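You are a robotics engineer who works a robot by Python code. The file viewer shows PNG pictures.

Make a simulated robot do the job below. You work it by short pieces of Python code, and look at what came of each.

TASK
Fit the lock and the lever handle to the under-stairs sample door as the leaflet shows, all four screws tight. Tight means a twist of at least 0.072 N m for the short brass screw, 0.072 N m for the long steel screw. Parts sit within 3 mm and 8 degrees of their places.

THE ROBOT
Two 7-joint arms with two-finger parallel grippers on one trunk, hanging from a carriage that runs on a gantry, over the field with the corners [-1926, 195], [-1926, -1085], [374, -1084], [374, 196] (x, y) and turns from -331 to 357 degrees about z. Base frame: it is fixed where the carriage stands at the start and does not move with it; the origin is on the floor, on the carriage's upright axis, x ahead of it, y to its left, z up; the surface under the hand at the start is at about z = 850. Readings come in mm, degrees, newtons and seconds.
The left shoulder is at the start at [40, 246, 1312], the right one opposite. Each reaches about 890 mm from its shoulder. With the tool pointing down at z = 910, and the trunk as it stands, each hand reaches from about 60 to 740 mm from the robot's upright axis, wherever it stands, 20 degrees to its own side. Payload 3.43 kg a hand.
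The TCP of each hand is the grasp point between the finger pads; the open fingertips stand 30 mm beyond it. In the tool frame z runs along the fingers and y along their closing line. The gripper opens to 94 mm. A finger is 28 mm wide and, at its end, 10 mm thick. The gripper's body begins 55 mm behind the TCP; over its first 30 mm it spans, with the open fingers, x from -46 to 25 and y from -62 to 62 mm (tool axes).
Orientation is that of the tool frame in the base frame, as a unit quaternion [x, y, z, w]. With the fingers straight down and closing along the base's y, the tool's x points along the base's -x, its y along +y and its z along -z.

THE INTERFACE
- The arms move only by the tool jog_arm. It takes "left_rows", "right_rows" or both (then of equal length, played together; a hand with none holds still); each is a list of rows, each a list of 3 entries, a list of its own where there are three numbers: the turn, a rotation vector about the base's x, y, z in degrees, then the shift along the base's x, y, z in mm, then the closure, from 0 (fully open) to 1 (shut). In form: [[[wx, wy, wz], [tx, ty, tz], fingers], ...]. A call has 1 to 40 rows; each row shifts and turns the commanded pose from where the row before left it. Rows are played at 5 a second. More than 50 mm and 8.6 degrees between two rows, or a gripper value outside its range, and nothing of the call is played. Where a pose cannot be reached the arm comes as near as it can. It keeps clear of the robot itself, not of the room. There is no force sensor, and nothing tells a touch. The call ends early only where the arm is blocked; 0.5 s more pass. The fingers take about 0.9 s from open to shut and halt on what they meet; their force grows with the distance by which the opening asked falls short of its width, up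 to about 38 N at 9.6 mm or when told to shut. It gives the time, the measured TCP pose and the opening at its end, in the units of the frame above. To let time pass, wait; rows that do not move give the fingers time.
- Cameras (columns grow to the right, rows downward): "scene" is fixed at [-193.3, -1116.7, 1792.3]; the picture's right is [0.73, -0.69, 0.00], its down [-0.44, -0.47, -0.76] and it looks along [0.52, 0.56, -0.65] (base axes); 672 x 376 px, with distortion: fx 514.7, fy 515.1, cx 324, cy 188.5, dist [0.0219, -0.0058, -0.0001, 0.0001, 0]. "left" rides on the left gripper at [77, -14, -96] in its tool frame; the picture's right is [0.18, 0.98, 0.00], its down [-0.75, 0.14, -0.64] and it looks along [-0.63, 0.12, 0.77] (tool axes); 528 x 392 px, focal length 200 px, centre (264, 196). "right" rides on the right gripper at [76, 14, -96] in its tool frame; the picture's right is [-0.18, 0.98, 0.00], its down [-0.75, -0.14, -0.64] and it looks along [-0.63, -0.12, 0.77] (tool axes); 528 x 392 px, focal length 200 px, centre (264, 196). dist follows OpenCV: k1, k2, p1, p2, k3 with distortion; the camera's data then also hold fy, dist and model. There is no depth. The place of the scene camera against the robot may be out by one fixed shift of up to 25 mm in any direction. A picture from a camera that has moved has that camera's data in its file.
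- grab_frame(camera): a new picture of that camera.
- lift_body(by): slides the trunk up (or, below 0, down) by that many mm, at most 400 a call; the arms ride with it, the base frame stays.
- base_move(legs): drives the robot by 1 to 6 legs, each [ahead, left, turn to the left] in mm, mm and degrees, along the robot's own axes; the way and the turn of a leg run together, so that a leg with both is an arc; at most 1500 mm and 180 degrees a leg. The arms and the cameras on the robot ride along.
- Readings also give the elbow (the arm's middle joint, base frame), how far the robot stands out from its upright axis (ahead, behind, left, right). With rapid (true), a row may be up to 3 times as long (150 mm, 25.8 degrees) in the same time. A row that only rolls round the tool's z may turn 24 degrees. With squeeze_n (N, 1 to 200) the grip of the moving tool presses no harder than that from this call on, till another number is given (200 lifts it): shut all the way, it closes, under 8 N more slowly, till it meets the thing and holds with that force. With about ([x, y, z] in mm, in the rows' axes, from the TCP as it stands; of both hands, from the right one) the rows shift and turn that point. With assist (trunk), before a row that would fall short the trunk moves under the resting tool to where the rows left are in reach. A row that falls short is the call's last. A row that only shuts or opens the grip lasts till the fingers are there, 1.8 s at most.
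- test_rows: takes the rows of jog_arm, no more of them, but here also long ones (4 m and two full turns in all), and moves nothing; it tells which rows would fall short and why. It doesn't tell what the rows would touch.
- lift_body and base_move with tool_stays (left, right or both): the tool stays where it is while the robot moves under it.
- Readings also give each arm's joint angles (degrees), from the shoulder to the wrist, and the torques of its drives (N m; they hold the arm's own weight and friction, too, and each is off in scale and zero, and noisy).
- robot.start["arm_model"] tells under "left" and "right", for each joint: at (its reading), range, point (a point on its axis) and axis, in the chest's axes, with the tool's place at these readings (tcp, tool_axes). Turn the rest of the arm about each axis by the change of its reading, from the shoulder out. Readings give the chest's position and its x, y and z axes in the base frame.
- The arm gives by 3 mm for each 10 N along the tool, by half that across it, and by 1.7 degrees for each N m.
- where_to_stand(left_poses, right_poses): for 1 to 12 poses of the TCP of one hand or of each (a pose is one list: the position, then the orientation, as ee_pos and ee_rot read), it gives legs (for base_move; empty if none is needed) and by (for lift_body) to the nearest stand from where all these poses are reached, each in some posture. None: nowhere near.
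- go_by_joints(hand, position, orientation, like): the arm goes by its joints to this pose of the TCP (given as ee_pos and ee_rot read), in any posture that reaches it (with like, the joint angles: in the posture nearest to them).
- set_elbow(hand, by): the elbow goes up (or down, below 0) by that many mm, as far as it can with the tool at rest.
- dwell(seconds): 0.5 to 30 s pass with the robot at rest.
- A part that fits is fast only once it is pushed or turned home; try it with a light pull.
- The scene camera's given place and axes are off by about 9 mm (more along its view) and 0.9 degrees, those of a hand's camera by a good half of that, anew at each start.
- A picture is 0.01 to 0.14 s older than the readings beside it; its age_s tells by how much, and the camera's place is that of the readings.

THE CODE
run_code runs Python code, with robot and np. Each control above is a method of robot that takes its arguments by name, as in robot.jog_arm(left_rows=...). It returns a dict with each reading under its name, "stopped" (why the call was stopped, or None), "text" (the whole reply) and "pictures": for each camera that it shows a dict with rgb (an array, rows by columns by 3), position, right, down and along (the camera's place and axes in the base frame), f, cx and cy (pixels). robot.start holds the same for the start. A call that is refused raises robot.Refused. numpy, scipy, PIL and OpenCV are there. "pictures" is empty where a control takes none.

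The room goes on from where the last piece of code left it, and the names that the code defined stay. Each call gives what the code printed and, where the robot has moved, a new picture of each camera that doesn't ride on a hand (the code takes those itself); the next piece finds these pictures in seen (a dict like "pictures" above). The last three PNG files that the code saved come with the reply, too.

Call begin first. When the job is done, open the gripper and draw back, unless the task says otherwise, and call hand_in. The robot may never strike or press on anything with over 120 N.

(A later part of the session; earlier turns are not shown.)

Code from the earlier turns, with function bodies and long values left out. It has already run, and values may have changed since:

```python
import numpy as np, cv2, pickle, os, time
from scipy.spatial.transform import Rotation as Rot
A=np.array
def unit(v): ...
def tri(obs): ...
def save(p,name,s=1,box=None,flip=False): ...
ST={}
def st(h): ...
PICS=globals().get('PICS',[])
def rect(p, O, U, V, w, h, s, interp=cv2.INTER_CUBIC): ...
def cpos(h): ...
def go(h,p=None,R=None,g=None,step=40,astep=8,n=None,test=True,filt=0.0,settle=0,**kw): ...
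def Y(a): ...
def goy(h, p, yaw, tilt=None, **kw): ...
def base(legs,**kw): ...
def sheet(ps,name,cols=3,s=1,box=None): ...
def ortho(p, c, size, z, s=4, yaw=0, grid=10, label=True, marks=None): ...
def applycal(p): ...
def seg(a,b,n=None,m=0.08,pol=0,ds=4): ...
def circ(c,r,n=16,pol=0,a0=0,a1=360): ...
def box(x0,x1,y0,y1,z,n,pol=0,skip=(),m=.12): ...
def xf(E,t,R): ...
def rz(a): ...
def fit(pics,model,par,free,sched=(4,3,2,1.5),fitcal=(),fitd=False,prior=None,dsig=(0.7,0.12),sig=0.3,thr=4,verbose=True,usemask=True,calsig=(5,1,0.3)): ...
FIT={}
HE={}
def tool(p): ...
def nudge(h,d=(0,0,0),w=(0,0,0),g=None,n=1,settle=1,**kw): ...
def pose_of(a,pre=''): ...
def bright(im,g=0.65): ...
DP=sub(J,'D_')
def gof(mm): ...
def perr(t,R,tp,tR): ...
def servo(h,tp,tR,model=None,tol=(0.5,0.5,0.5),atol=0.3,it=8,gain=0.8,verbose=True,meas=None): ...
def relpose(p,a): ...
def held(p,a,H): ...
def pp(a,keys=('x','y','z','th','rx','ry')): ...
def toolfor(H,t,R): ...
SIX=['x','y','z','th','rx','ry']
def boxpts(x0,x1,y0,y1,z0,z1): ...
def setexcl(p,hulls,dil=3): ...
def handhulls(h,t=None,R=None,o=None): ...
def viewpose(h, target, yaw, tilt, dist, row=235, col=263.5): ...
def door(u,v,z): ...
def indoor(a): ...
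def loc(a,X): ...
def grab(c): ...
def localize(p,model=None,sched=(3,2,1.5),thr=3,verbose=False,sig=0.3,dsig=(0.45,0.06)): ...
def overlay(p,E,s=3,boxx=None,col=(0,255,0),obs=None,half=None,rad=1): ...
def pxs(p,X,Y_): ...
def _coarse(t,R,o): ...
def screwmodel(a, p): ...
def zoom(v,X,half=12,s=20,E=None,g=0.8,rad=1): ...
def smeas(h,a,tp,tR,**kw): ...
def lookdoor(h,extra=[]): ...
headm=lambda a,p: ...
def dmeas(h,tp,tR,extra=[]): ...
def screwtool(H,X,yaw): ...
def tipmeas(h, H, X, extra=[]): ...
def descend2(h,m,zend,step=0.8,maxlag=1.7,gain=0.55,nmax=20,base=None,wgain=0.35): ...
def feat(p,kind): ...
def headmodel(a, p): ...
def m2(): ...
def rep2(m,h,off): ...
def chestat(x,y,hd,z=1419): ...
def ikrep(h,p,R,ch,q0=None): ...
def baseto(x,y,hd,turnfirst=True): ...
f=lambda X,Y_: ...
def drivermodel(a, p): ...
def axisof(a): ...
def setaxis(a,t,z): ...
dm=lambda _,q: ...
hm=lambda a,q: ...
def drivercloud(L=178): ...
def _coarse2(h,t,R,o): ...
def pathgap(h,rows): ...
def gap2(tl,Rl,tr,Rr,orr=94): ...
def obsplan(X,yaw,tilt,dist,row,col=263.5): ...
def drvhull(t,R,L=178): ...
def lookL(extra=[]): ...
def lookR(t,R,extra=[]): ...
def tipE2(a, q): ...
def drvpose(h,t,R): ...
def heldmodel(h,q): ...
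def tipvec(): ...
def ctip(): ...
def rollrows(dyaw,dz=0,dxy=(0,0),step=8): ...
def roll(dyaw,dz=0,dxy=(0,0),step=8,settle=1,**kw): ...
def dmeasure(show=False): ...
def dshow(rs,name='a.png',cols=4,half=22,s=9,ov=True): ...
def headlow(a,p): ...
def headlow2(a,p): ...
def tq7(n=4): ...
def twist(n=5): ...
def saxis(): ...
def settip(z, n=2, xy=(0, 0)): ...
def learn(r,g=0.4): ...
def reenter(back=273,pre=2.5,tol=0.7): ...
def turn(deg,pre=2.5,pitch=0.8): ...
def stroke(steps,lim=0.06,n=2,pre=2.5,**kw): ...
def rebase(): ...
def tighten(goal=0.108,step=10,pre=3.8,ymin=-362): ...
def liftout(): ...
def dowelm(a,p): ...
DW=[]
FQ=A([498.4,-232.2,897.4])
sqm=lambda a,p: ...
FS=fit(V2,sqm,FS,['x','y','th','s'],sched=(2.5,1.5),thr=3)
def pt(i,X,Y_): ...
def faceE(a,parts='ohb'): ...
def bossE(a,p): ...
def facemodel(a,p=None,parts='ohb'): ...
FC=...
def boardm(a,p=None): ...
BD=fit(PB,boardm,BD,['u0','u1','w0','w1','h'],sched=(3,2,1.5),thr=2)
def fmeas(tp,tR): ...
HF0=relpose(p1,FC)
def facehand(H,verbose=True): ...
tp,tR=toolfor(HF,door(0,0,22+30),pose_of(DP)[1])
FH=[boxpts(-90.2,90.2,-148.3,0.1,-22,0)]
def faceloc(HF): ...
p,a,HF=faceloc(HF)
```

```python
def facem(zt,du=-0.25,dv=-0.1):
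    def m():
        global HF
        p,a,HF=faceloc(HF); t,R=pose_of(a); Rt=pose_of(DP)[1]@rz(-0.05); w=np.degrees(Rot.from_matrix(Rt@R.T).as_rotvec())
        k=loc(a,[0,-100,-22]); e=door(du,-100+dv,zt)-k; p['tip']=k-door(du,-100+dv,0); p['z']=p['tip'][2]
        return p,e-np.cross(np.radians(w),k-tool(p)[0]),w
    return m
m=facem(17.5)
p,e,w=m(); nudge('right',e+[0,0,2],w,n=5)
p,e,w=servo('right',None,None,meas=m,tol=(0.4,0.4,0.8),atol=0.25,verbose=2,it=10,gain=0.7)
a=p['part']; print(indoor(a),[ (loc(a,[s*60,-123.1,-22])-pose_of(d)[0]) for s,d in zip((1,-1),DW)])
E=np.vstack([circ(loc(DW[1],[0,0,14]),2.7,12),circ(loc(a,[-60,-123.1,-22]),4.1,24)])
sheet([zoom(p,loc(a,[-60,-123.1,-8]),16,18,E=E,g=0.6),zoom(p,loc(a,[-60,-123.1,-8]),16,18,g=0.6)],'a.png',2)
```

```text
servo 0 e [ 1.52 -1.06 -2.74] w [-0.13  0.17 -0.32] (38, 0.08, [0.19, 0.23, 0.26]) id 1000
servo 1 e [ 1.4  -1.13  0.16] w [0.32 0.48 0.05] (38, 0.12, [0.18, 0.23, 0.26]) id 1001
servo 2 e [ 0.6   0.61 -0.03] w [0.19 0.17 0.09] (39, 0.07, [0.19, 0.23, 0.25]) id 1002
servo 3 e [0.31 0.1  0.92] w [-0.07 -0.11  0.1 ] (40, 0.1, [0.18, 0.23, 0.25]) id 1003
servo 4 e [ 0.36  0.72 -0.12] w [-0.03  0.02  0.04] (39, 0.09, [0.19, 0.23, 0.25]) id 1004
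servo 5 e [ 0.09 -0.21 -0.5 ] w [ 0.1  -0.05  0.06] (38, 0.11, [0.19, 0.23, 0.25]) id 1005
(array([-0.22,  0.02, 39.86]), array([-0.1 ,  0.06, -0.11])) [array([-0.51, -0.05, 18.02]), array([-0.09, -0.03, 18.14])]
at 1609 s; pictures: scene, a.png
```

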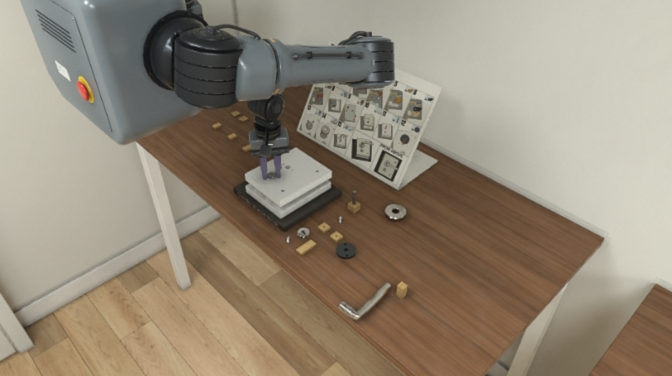

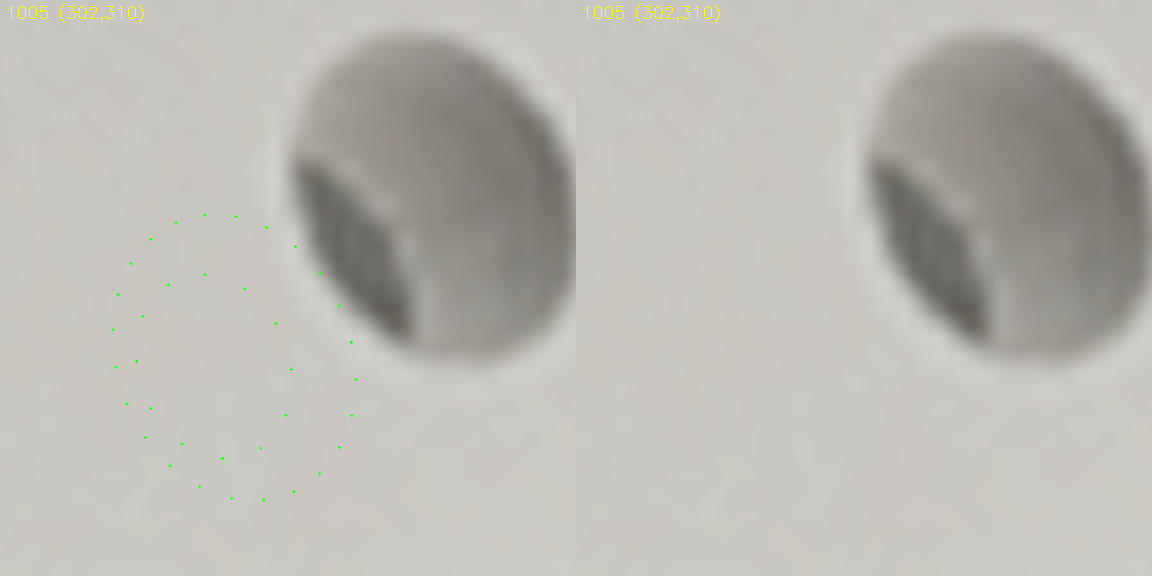

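```python
m=facem(0)
p,lag,off=descend2('right',m,0.3,step=1.0,maxlag=2.0,nmax=22,gain=0.5)
a=p['part']; print(indoor(a),HF[0],np.degrees(Rot.from_matrix(HF[1]@HF0[1].T).as_rotvec()))
save(bright(overlay(p,np.vstack([boardm(BD),facemodel(a,p)]),2),0.8),'a.png')
```

```text
0 1007 tip [-0.13 -0.68 16.79] w [0.59 0.15] lag -0.3 [17.36  8.12  2.08 -0.17  0.09] 24.4
1 1008 tip [-0.15 -0.76 16.6 ] w [0.73 0.21] lag 0.7 [17.02  7.77  1.97 -0.19  0.11] 24.4
2 1009 tip [-0.27 -0.63 16.58] w [0.26 0.6 ] lag 1.5 [16.83  7.66  1.75 -0.08  0.07] 24.4
3 1010 tip [-0.26 -0.45 16.39] w [0.7  0.84] lag 2.3 [16.85  7.5   1.42 -0.03 -0.02] 24.4
(array([-0.34, -0.29, 37.16]), array([-0.7 , -0.84, -0.28])) [-67.75  -3.2   29.96] [ 1.33  0.5  -0.23]
at 1611 s; pictures: scene, a.png
```

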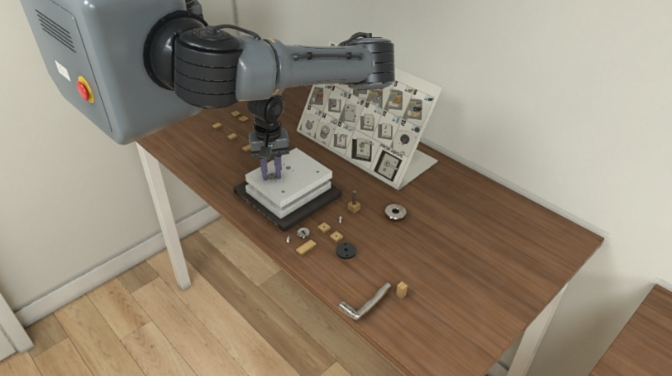

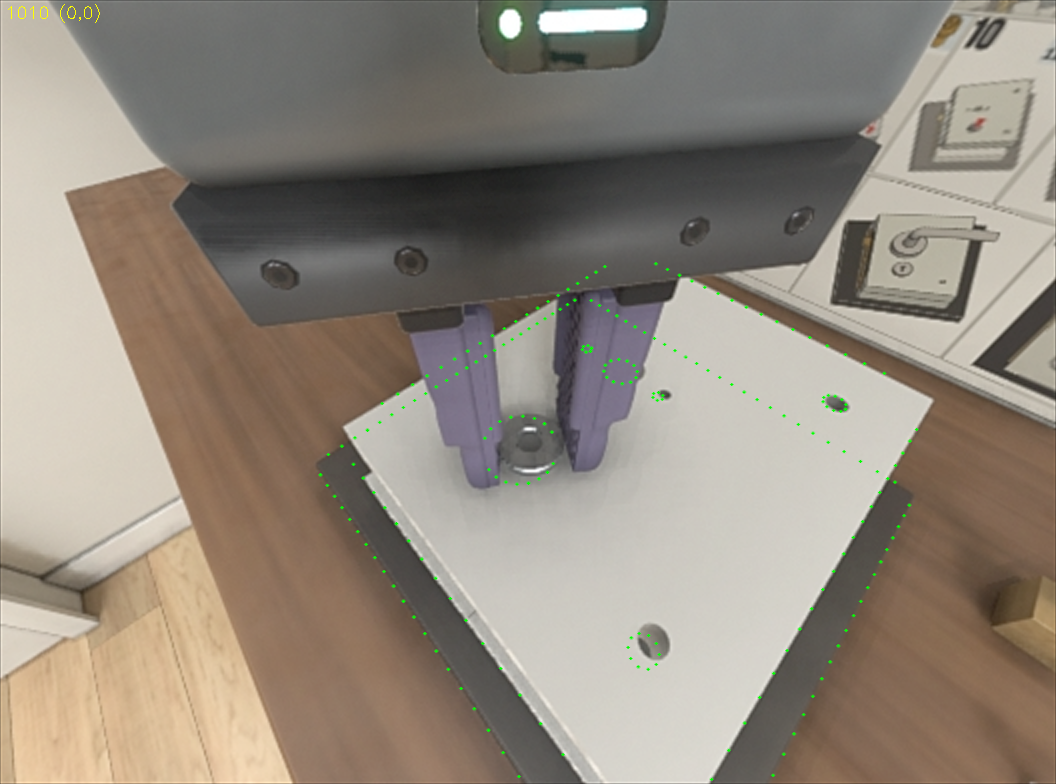

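```python
def facemodel2(a,q):
    L=a['L']/2
    E=np.vstack([box(-L,L,a['v0'],a['v1'],0,[20,16,20,16],pol=1,skip=(3,)),faceE(a,'h')])
    return xf(E,*pose_of(a))
p996=PICS[996]; setexcl(p996,handhulls('right',*tool(p996),24.4)[:4],1)
a=fit([p996],lambda a,q:facemodel(a,q,'oh'),held(p996,FC,HF0),SIX,sched=(3,2,1.5),thr=3); HFG=relpose(p996,a); print(HFG[0])
def ref2(_,q):
    return np.vstack([boardm(BD),xf(seg([-DP['L']/2,-4,0],[-DP['L']/2,-144,0],24,pol=1),*pose_of(DP))])
def faceloc(H=None,p=None):
    p=grab('right') if p is None else p
    p['d']=p['d0'].copy(); applycal(p); hh=lambda:handhulls('right',*tool(p),24.4)[:4]
    setexcl(p,hh(),1)
    a=fit([p],facemodel2,held(p,FC,HFG),SIX,sched=(2,1.5),thr=3,verbose=False,prior=dict(z=0.3,rx=0.4,ry=0.4)); H=relpose(p,a); p['fm']=FIT['med']
    setexcl(p,[xf(FH[0],*pose_of(a))]+hh(),1)
    localize(p,ref2,sched=(3,2,1.5),thr=2,dsig=(0.6,0.06)); p.pop('excl')
    a=held(p,FC,H); p['part']=a; return p,a,H
for i in range(1003,1011):
    p,a,H=faceloc(p=PICS[i]); print(i,p['loc'][:2],'%.2f'%p['fm'],H[0],indoor(a),[ (loc(a,[s*60,-123.1,-22])-pose_of(d)[0]) for s,d in zip((1,-1),DW)],'off %.1f'%(tool(p)[0][2]-p['cmd'][2]))
save(bright(overlay(p,np.vstack([ref2({},p),facemodel(a,p)]),2),0.8),'a.png')
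```

```text
n 80 med|r| 0.10 x=641.91(0.06) y=-646.67(0.05) z=913.85(0.16) th=0.46(0.03) rx=-0.10(0.11) ry=-0.24(0.08)
[-69.27  -6.52  29.88]
1003 (65, 0.11) 0.04 [-69.61  -7.22  29.93] (array([ 2.49, -0.56, 38.23]), array([ 0.43,  0.75, -0.27])) [array([ 1.59, -0.58, 14.53]), array([ 2.02, -0.23, 16.1 ])] off 0.4
1004 (64, 0.12) 0.04 [-69.6   -7.19  29.92] (array([ 2.81, -1.21, 39.31]), array([ 0.43,  0.71, -0.24])) [array([ 1.99, -1.2 , 15.64]), array([ 2.43, -0.91, 17.13])] off 0.8
1005 (63, 0.1) 0.04 [-69.6   -7.19  29.93] (array([ 3.22, -0.46, 39.47]), array([ 0.44,  0.74, -0.26])) [array([ 2.34, -0.46, 15.76]), array([ 2.78, -0.13, 17.31])] off 1.1
1006 (63, 0.11) 0.04 [-69.59  -7.18  29.91] (array([ 3.2 , -0.46, 39.54]), array([ 0.44,  0.74, -0.25])) [array([ 2.34, -0.45, 15.81]), array([ 2.78, -0.14, 17.37])] off 1.1
1007 (65, 0.11) 0.05 [-69.57  -7.21  30.13] (array([ 3.51, -1.11, 37.6 ]), array([ 0.16,  0.56, -0.2 ])) [array([ 2.83, -1.17, 14.68]), array([ 3.26, -0.96, 15.86])] off 0.3
1008 (64, 0.09) 0.05 [-69.57  -7.21  30.12] (array([ 3.55, -1.2 , 37.13]), array([ 0.07,  0.48, -0.21])) [array([ 2.89, -1.3 , 14.47]), array([ 3.32, -1.06, 15.48])] off 0.9
1009 (64, 0.11) 0.05 [-69.55  -7.35  30.18] (array([ 3.5 , -1.2 , 37.86]), array([ 0.48,  0.2 , -0.17])) [array([ 3.03, -1.1 , 14.62]), array([ 3.46, -0.95, 15.05])] off 2.0
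1010 (62, 0.12) 0.05 [-69.57  -7.42  30.16] (array([ 4.32, -1.01, 36.98]), array([ 0.24, -0.04, -0.46])) [array([ 3.33, -1.3 , 14.51]), array([ 3.76, -0.55, 14.42])] off 2.2
at 1611 s; pictures: a.png
```

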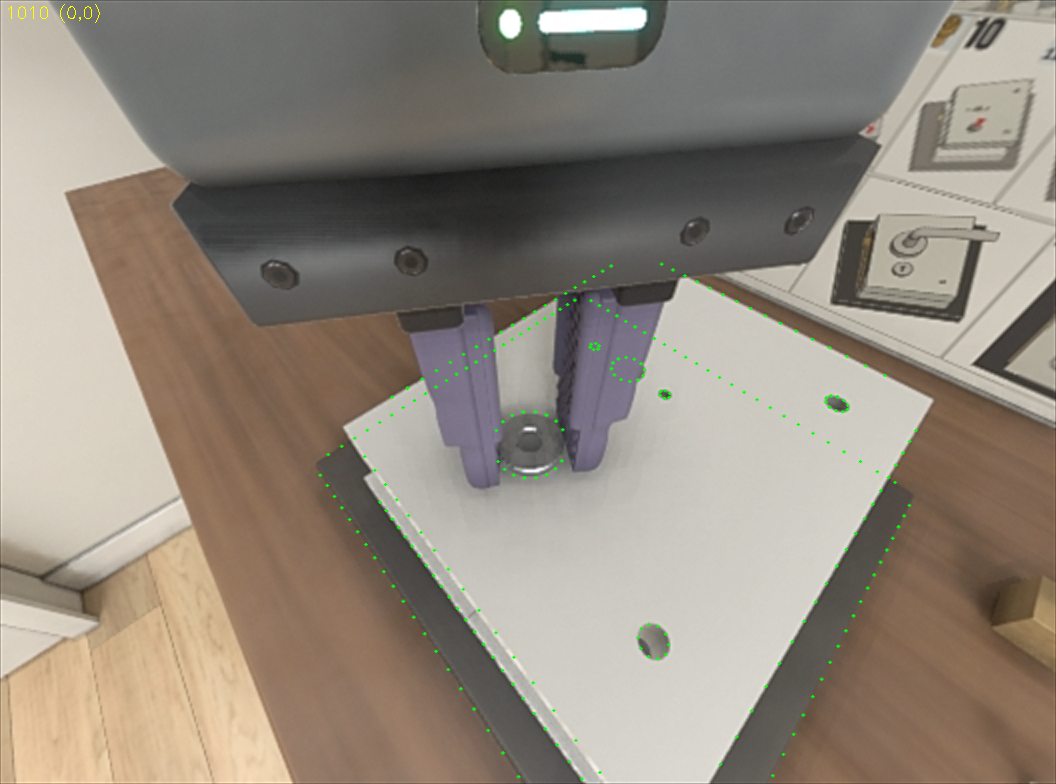

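```python
HFG=relpose(PICS[1005],PICS[1005]['part'])
nudge('right',[0,0,5],n=2)
m=facem(17)
p,e,w=servo('right',None,None,meas=m,tol=(0.4,0.4,0.8),atol=0.25,verbose=2,it=10,gain=0.7)
a=p['part']; print(p['fm'],indoor(a),[ (loc(a,[s*60,-123.1,-22])-pose_of(d)[0]) for s,d in zip((1,-1),DW)])
save(bright(overlay(p,np.vstack([ref2({},p),facemodel(a,p)]),2),0.8),'a.png')
```

```text
servo 0 e [-4.98  1.05 -2.72] w [-1.03 -0.97  0.12] (60, 0.07, [0.16, 0.23, 0.22]) id 1011
servo 1 e [ 0.35 -0.18  0.49] w [0.07 0.1  0.1 ] (39, 0.11, [0.18, 0.23, 0.26]) id 1012
0.05102584690790529 (array([-0.36, -0.04, 38.51]), array([-0.07, -0.1 , -0.15])) [array([-0.68, -0.14, 16.77]), array([-0.25, -0.03, 16.56])]
at 1612 s; pictures: scene, a.png
```

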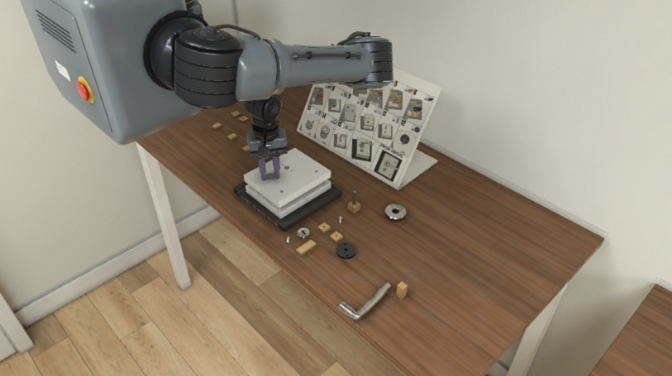

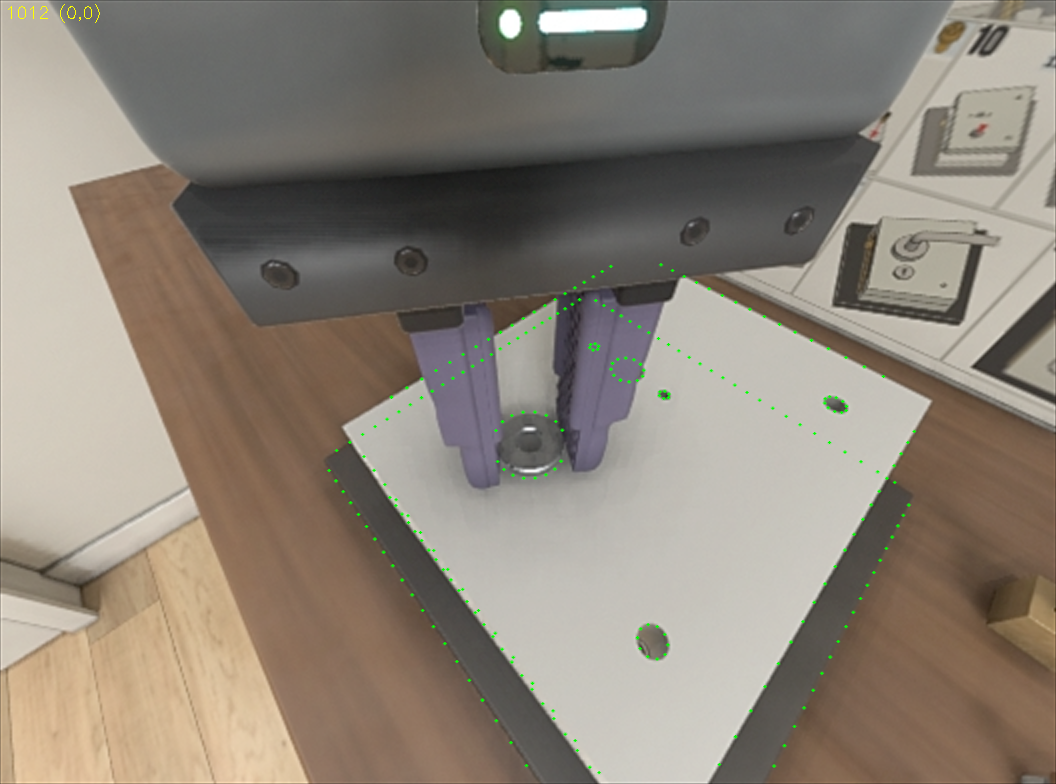

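```python
m=facem(0,du=-0.1)
p,lag,off=descend2('right',m,0.2,step=1.0,maxlag=2.0,nmax=22,gain=0.45)
a=p['part']; print(p['fm'],indoor(a),HF[0],np.degrees(Rot.from_matrix(HF[1]@HFG[1].T).as_rotvec()))
save(bright(overlay(p,np.vstack([boardm(BD),facemodel(a,p)]),2),0.8),'a.png')
```

```text
0 1014 tip [-0.1   1.1  15.82] w [0.15 0.04] lag 0.1 [17.22  8.26  2.29 -0.2   0.08] 24.4
1 1015 tip [-0.33 -0.18 15.18] w [ 0.12 -0.04] lag 0.4 [17.9   8.47  2.41 -0.27  0.07] 24.4
2 1016 tip [ 1.05  0.1  13.19] w [0.11 0.03] lag -0.6 [17.18  8.4   2.63 -0.13  0.04] 24.4
3 1017 tip [ 0.61  0.19 12.02] w [ 0.01 -0.27] lag -0.7 [17.67  8.64  2.54 -0.08  0.  ] 24.4
4 1018 tip [-0.31  0.08 10.58] w [-0.17 -0.27] lag -1.1 [16.85  6.78  2.37 -1.09  0.05] 24.4
5 1019 tip [-0.12 -0.27  9.78] w [-0.4   0.18] lag -0.7 [17.29  7.63  2.35 -0.6   0.09] 24.4
6 1020 tip [-0.2  -0.21  8.82] w [-0.1   0.31] lag -0.4 [17.21  7.9   2.39 -0.25  0.11] 24.4
7 1021 tip [-0.18 -0.24  8.67] w [0.15 0.12] lag 0.6 [16.48  7.6   2.32 -0.27  0.13] 24.4
8 1022 tip [-0.16 -0.07  6.32] w [ 0.53 -0.23] lag -0.9 [16.55  7.97  2.58 -0.16  0.09] 24.4
9 1023 tip [ 0.23 -0.04  5.98] w [ 0.44 -0.45] lag -0.1 [18.31  8.61  2.01 -0.18  0.11] 24.4
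10 1024 tip [ 0.21 -0.12  5.06] w [ 0.32 -0.45] lag 0.0 [17.37  7.91  2.21 -0.42  0.08] 24.4
11 1025 tip [ 0.03 -0.31  4.  ] w [-0.56  0.07] lag -0.0 [18.04  8.14  1.7  -0.48  0.11] 24.4
12 1026 tip [-0.08 -0.23  3.22] w [-0.43  0.22] lag 0.2 [18.06  8.64  2.07  0.02  0.14] 24.4
13 1027 tip [0.21 0.03 2.56] w [-0.08  0.2 ] lag 0.5 [17.42  8.57  2.3   0.1   0.05] 24.4
14 1028 tip [-0.1   0.    1.05] w [-0.09  0.25] lag -0.0 [17.02  8.13  2.49 -0.09  0.02] 24.4
15 1029 tip [-0.18  0.05  0.49] w [-0.07  0.02] lag 0.4 [16.23  7.37  2.28 -0.23  0.12] 24.4
16 1030 tip [-0.17  0.06  0.44] w [-0.03  0.02] lag 1.4 [16.41  7.66  1.4   0.24  0.07] 24.4
17 1031 tip [-0.17  0.08  0.48] w [-0.02  0.01] lag 2.4 [15.93  7.18  0.87  0.34  0.03] 24.4
0.04242480327526611 (array([-0.1 , -0.03, 22.52]), array([ 0.02, -0.01, -0.1 ])) [-69.69  -6.85  30.13] [-0.2   0.07 -0.38]
at 1623 s; pictures: scene, a.png
```

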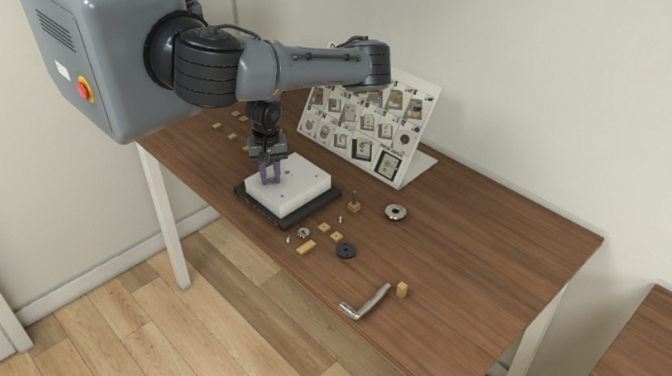

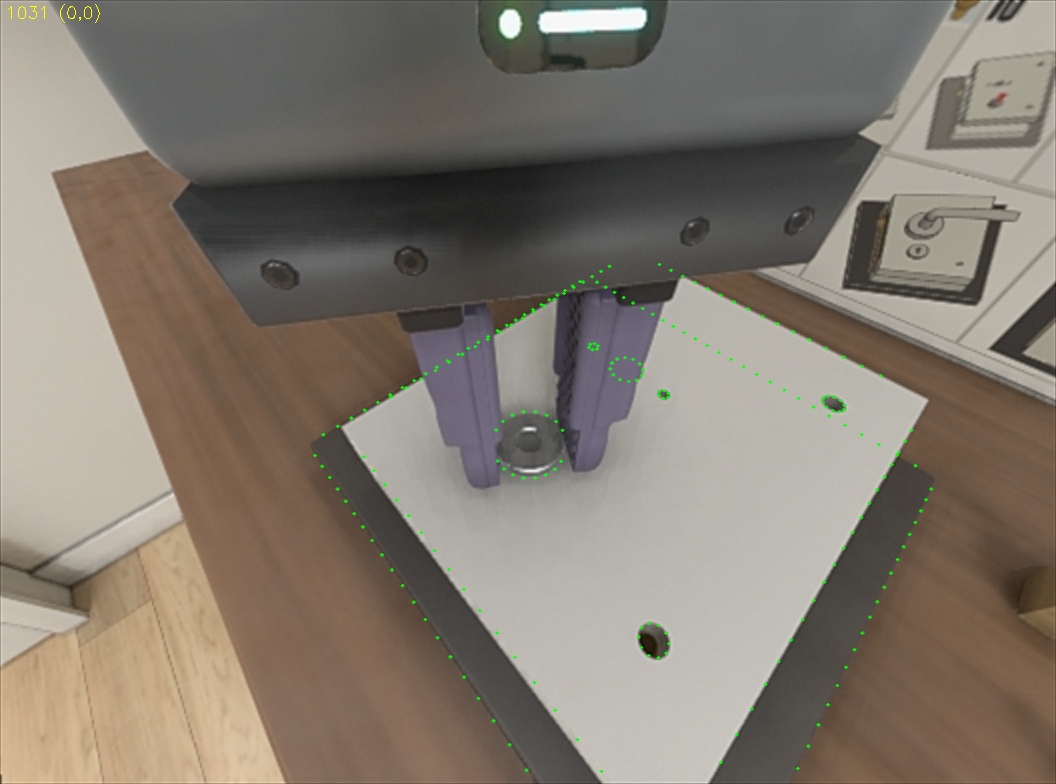

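```python
nudge('right',[0,0,2.0])
nudge('right',g=gof(36),settle=2)
nudge('right',[0,0,15],n=2)
FP=dict(p['part'])
def REF(a,p): return np.vstack([facemodel(FP,p,'o'),xf(np.vstack([circ([s*FP['du'],FP['dv'],0],FP['dr'],10,pol=-1) for s in(1,-1)]),*pose_of(FP))])
c=door(0,-105,22.3)
goy('right',c+[0,0,40],90,g=1,filt=0.6,settle=2)
go('right',c+[0,0,33],settle=1)
L=[]
for k in range(9):
    nudge('right',[0,0,-1.0]); q=lookdoor('right'); t=tool(q)[0]; L.append((round(t[2]-30-DP['z'],2),round(t[2]-cpos('right')[2],1)))
    if L[-1][1]-L[0][1]>4.5: break
print(L)
nudge('right',[0,0,40],n=4,g=0.5)
tg=door(0,-148,0)
vp,vR=viewpose('right',tg,90,40,200,row=290); print(vp,_coarse(vp,vR.as_matrix(),94)[:,2].min())
go('right',[vp[0],vp[1],1010],g=0,filt=0.6); go('right',vp,vR,settle=1)
q=lookdoor('right'); print(q['loc'],q['d'])
im=rect(q,door(-100,-148.3,30),pose_of(DP)[1][:,0],A([0,0,-1]),200,60,8)
save(bright(im,0.9),'b.png'); save(bright(overlay(q,REF({},q),2),0.9),'a.png')
```

```text
[(np.float64(25.08), np.float64(0.8)), (np.float64(24.1), np.float64(0.8)), (np.float64(24.02), np.float64(1.7)), (np.float64(22.89), np.float64(1.6)), (np.float64(22.3), np.float64(2.0)), (np.float64(22.28), np.float64(3.0)), (np.float64(22.28), np.float64(4.0)), (np.float64(22.27), np.float64(5.0)), (np.float64(22.27), np.float64(6.0))]
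[ 491.06 -364.86  984.81] 952.8292778209252
(62, 0.04, [0.23, 0.22, 0.18]) [-0.31  1.22  0.51  0.06 -0.01  0.  ]
at 1637 s; pictures: scene, b.png, a.png
```

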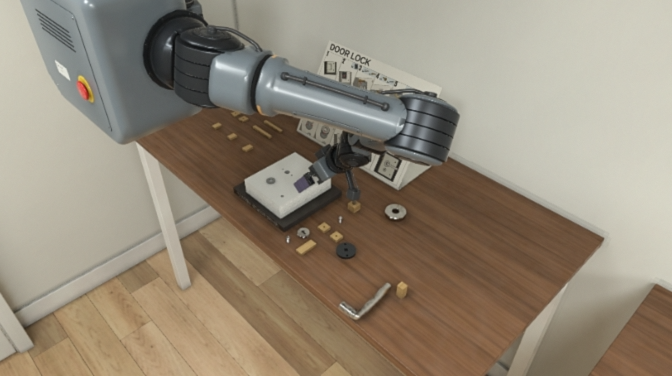

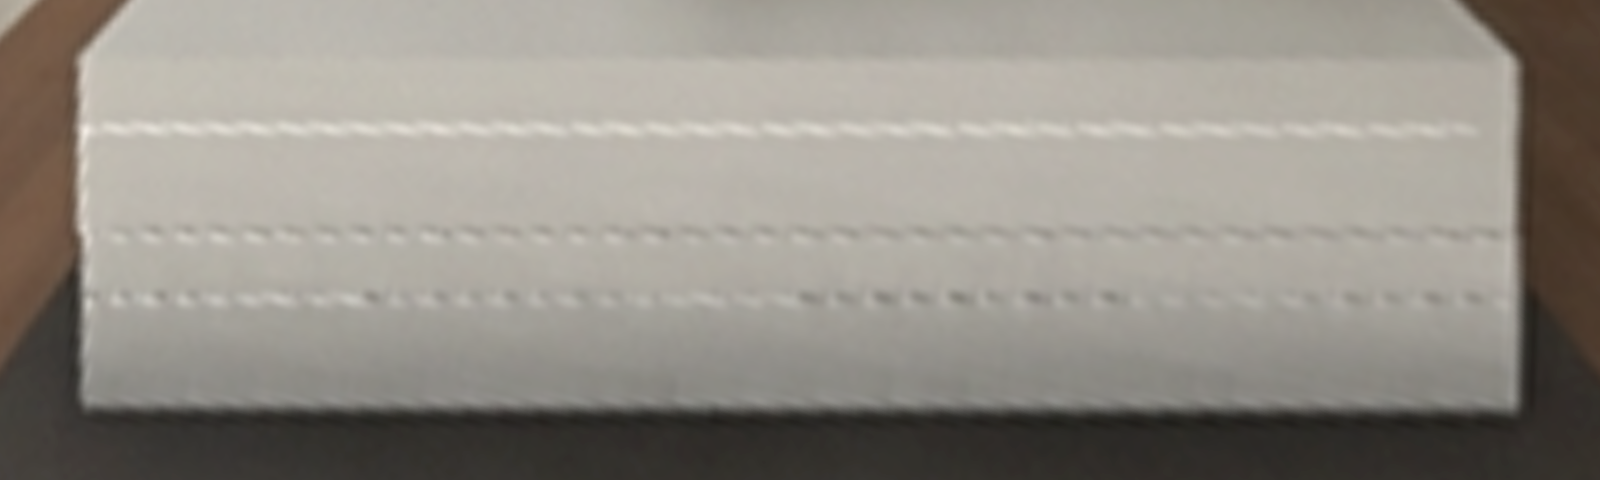

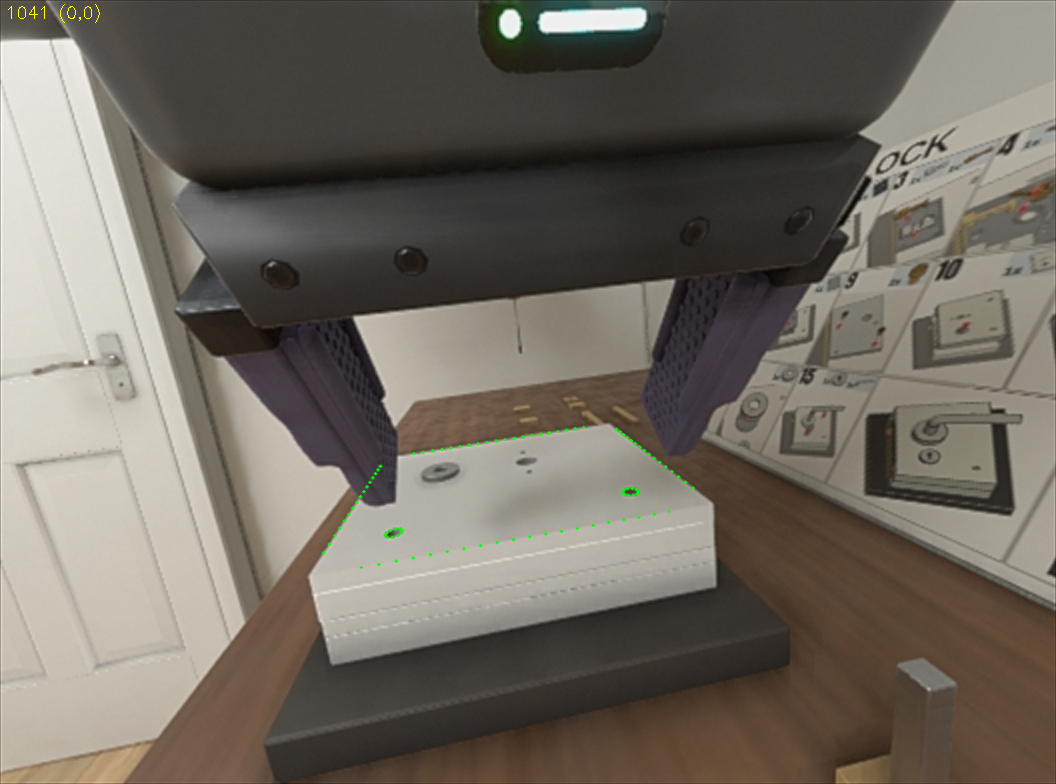

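```python
go('right',[500,-330,1010],Y(90),filt=0.6)
FP['z']=DP['z']+22.05
V3=[]
for yaw in (90,180,270):
    R=Y(yaw); cam=R.as_matrix()@HE['right'][0]; back=rz(yaw)@A([-4,0,0])
    goy('right',[FQ[0]-cam[0]+back[0],FQ[1]-cam[1]+back[1],960],yaw,g=0.3,filt=0.6,settle=1); V3.append(lookdoor('right')); print(V3[-1]['loc'],V3[-1]['d'])
FS2=fit(V3,sqm,FS,['x','y','th','s'],sched=(2.5,1.5),thr=1.5)
print(loc(FP,[FP['su'],FP['sv'],0]))
sheet([zoom(v,FQ,24,10,E=sqm(FS2,v),g=0.5,rad=2) for v in V3],'a.png',3)
SP1=[]
for c,yaw in (((560,-395),200),((555,-400),100),((545,-400),20)):
    goy('right',[c[0],c[1],965],yaw,g=0,filt=0.6,settle=1); SP1.append(lookdoor('right')); print(SP1[-1]['loc'],SP1[-1]['d'])
sheet([bright(overlay(v,REF({},v),2,(40,130,490,392)),0.8) for v in SP1],'b.png',2)
```

```text
(34, 0.05, [0.19, 0.16, 0.09]) [ 0.19 -0.53 -0.32 -0.02 -0.01 -0.05]
(45, 0.06, [0.19, 0.17, 0.09]) [ 0.46  0.28 -0.3   0.02  0.01  0.04]
(56, 0.07, [0.18, 0.16, 0.07]) [-0.37  0.62 -0.1   0.01 -0.02 -0.06]
n 48 med|r| 0.22 x=499.03(0.04) y=-232.17(0.04) th=0.93(1.15) s=7.89(0.06)
[ 498.68 -231.72  914.06]
(36, 0.06, [0.19, 0.2, 0.29]) [ 0.52 -0.31 -0.19 -0.01  0.   -0.05]
(11, 0.14, [0.24, 0.37, 0.34]) [-0.44  0.56  0.58  0.02  0.    0.  ]
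(11, 0.03, [0.29, 0.39, 0.31]) [-0.27  0.48  0.    0.   -0.01 -0.  ]
at 1654 s; pictures: scene, a.png, b.png
```

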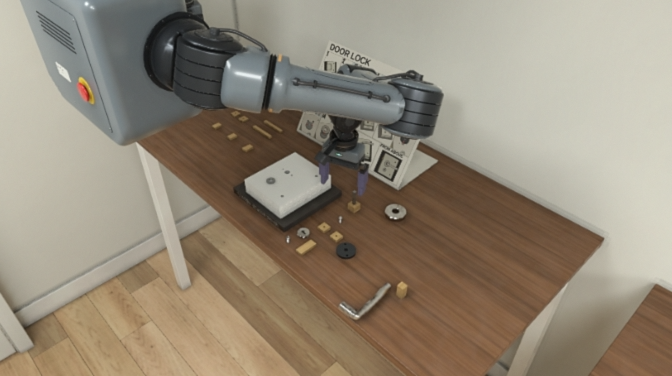

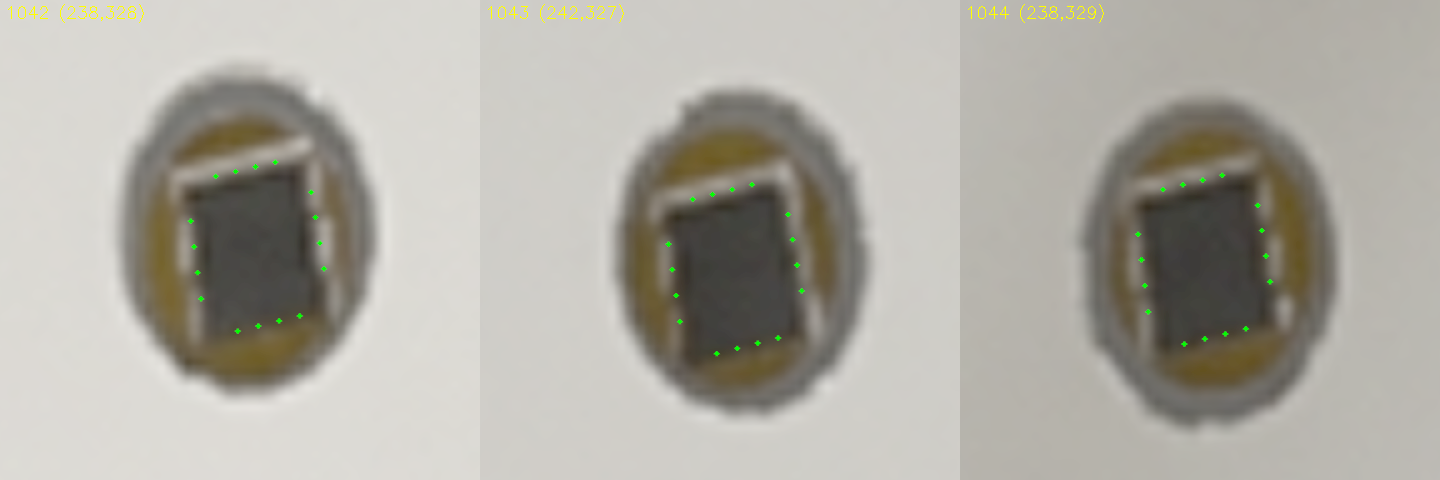

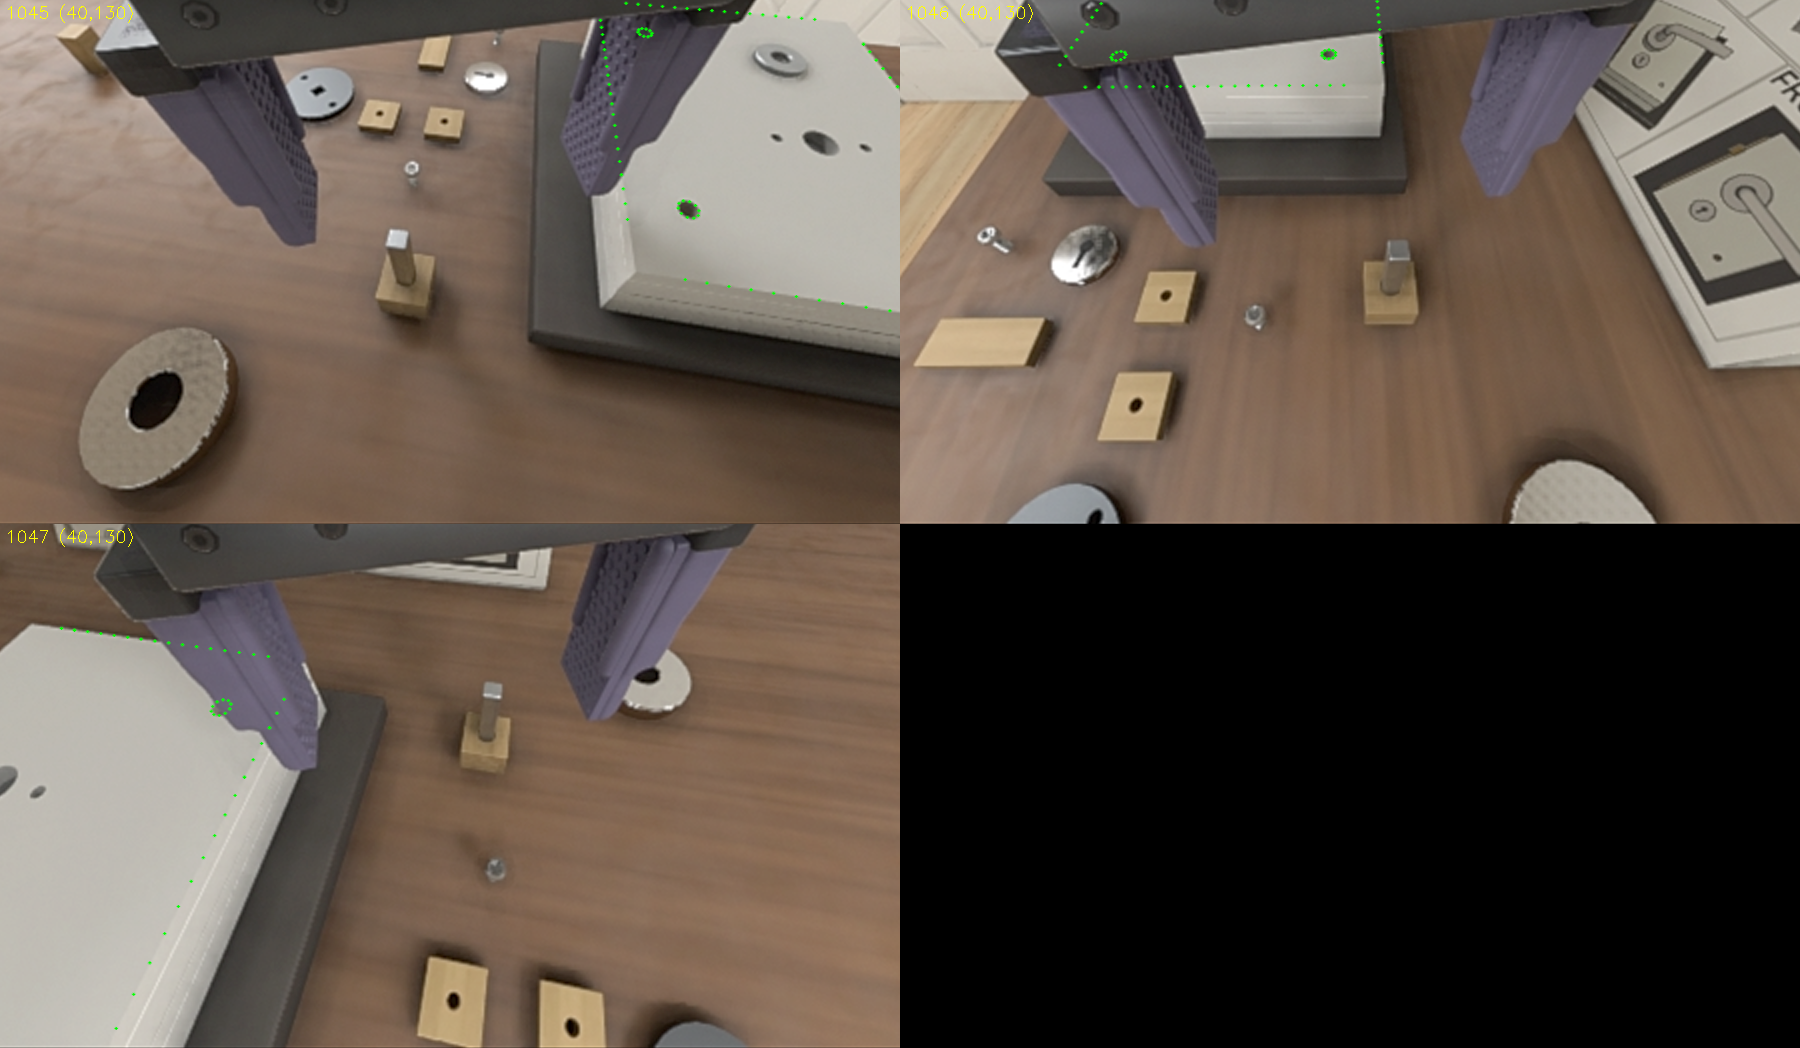

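```python
def pt(i,X,Y_,L=None): return ((L or SP1)[i],*pxs((L or SP1)[i],X,Y_))
top=tri([pt(0,398,239),pt(1,1398,247),pt(2,492,689)]); print(top)
bs=tri([pt(0,405,276),pt(1,1391,285),pt(2,487,733)]); print(bs)
sheet([bright(ortho(v,top[0],24,top[0][2],16,grid=4),0.8) for v in SP1]+[zoom(v,(top[0]+bs[0])/2,24,8) for v in SP1],'a.png',3)
```

```text
(array([ 575.15, -414.32,  911.95]), [0.41, 0.64, 0.53])
(array([ 575.28, -415.09,  870.7 ]), [0.18, 0.27, 0.36])
at 1654 s; pictures: a.png
```

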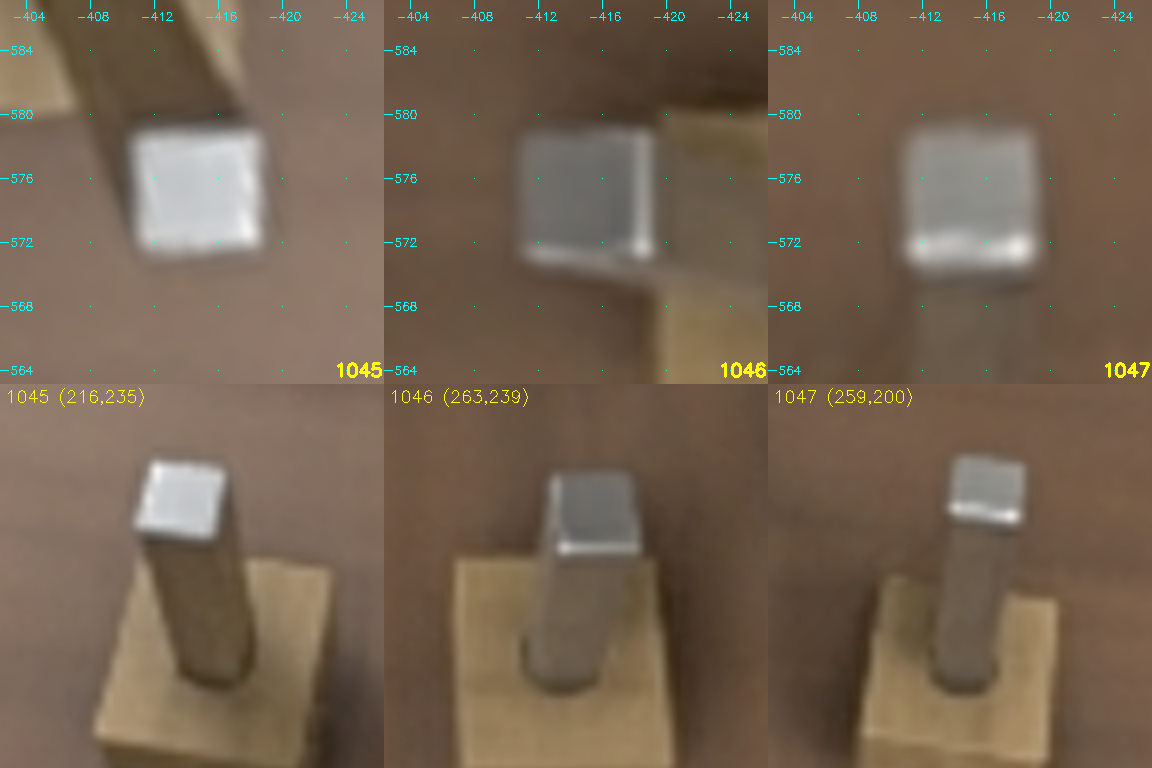

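```python
src='''
def spinmodel(a,p):
    # origin: middle of the top
    t,R=pose_of(a); c=R.T@(A(p['position'])-t); s=a['s']/2; E=[]
    C=A([[s,s],[-s,s],[-s,-s],[s,-s]]); ang=[np.cross(np.r_[unit(-c[:2]),0],np.r_[unit(k-c[:2]),0])[2] for k in C]
    key=('spk',a.get('key',0)); 
    if key not in p: p[key]=(int(np.argmax(ang)),int(np.argmin(ang)),[bool(c[:2]@n>s) for n in([0,-1],[1,0],[0,1],[-1,0])])
    i,j,vis=p[key]
    if a.get('top',1): E.append(box(-s+.2,s-.2,-s+.2,s-.2,0,3,m=.25,skip=[k for k in range(4) if vis[k]]))
    for k in(i,j): E.append(seg([*C[k],-a.get('z0',3)],[*C[k],-a.get('z1',39)],a.get('n',10)))
    if a.get('bot',0): E.append(box(-s+.2,s-.2,-s+.2,s-.2,-a['L'],4,m=.2,skip=[k for k in range(4) if not vis[k]]))
    return xf(np.vstack(E),t,R)
'''
open('lib38.py','w').write(src); exec(src)
def REFB(a,p): return np.vstack([REF(a,p),boardm(BD)[:26]])
SPN=dict(x=575.1,y=-414.6,z=912,th=1,rx=0,ry=0,s=8,L=60)
SPN=fit(SP1,spinmodel,SPN,SIX,sched=(2,1.5),thr=1.5,fitd=True,dsig=(0.3,0.05))
yaw=180+SPN['th']; tp=pose_of(SPN)[0]+[0,0,30-16]
goy('right',tp+[0,0,35],yaw,g=gof(24),filt=0.6,settle=1)
def mS(tp):
    def m():
        p=grab('right'); setexcl(p,handhulls('right',*tool(p))[:4],1); localize(p,lambda _,q:np.vstack([REF({},q),spinmodel(SPN,q)]),sched=(2.5,1.5),thr=1.5); t,R=tool(p); e,w=perr(t,R,tp,Y(yaw)); return p,e,w
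    return m
go('right',tp+[0,0,22],Y(yaw),settle=1)
p,e,w=servo('right',None,None,meas=mS(tp+[0,0,22]),tol=(0.6,0.6,1),atol=0.4,verbose=2)
nudge('right',[0,0,-21],n=3)
p2,e,w=servo('right',None,None,meas=mS(tp),tol=(0.45,0.45,1),atol=0.3,verbose=2,gain=0.7)
sheet([zoom(v,loc(SPN,[0,0,-20]),40,8,E=spinmodel(SPN,v)) for v in SP1+[p,p2]],'a.png',3)
```

```text
n 81 med|r| 0.23 x=574.96(0.23) y=-414.64(0.22) z=911.47(0.42) th=4.11(1.11) rx=0.24(0.29) ry=0.68(0.36)
servo 0 e [-1.62  0.14  0.79] w [ 0.08 -0.36  0.15] (66, 0.1, [0.18, 0.13, 0.21]) id 1048
servo 1 e [-0.45 -0.   -0.2 ] w [0.04 0.47 0.15] (65, 0.13, [0.19, 0.13, 0.21]) id 1049
servo 2 e [ 0.2   0.53 -0.02] w [ 0.11 -0.21 -0.13] (66, 0.12, [0.18, 0.13, 0.21]) id 1050
servo 0 e [ 0.54  1.52 -0.36] w [-0.01 -0.16 -0.17] (61, 0.15, [0.17, 0.11, 0.19]) id 1051
servo 1 e [ 0.4   0.28 -1.01] w [ 0.09 -0.1  -0.13] (61, 0.13, [0.17, 0.12, 0.19]) id 1052
servo 2 e [-0.41 -0.6   0.24] w [ 0.1  -0.18 -0.19] (61, 0.12, [0.17, 0.12, 0.19]) id 1053
servo 3 e [-0.27 -0.44  0.41] w [-0.25  0.15  0.33] (62, 0.15, [0.17, 0.12, 0.19]) id 1054
servo 4 e [-0.01 -0.68  0.27] w [ 0.06 -0.24 -0.17] (61, 0.12, [0.17, 0.11, 0.19]) id 1055
servo 5 e [ 0.62 -0.54 -0.13] w [ 0.1   0.52 -0.16] (62, 0.19, [0.17, 0.12, 0.19]) id 1056
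servo 6 e [-0.44  0.53  0.11] w [-0.27  0.15  0.36] (63, 0.16, [0.17, 0.12, 0.19]) id 1057
servo 7 e [-0.34  0.23  0.36] w [ 0.06 -0.21 -0.08] (61, 0.1, [0.17, 0.12, 0.19]) id 1058
at 1666 s; pictures: scene, a.png
```

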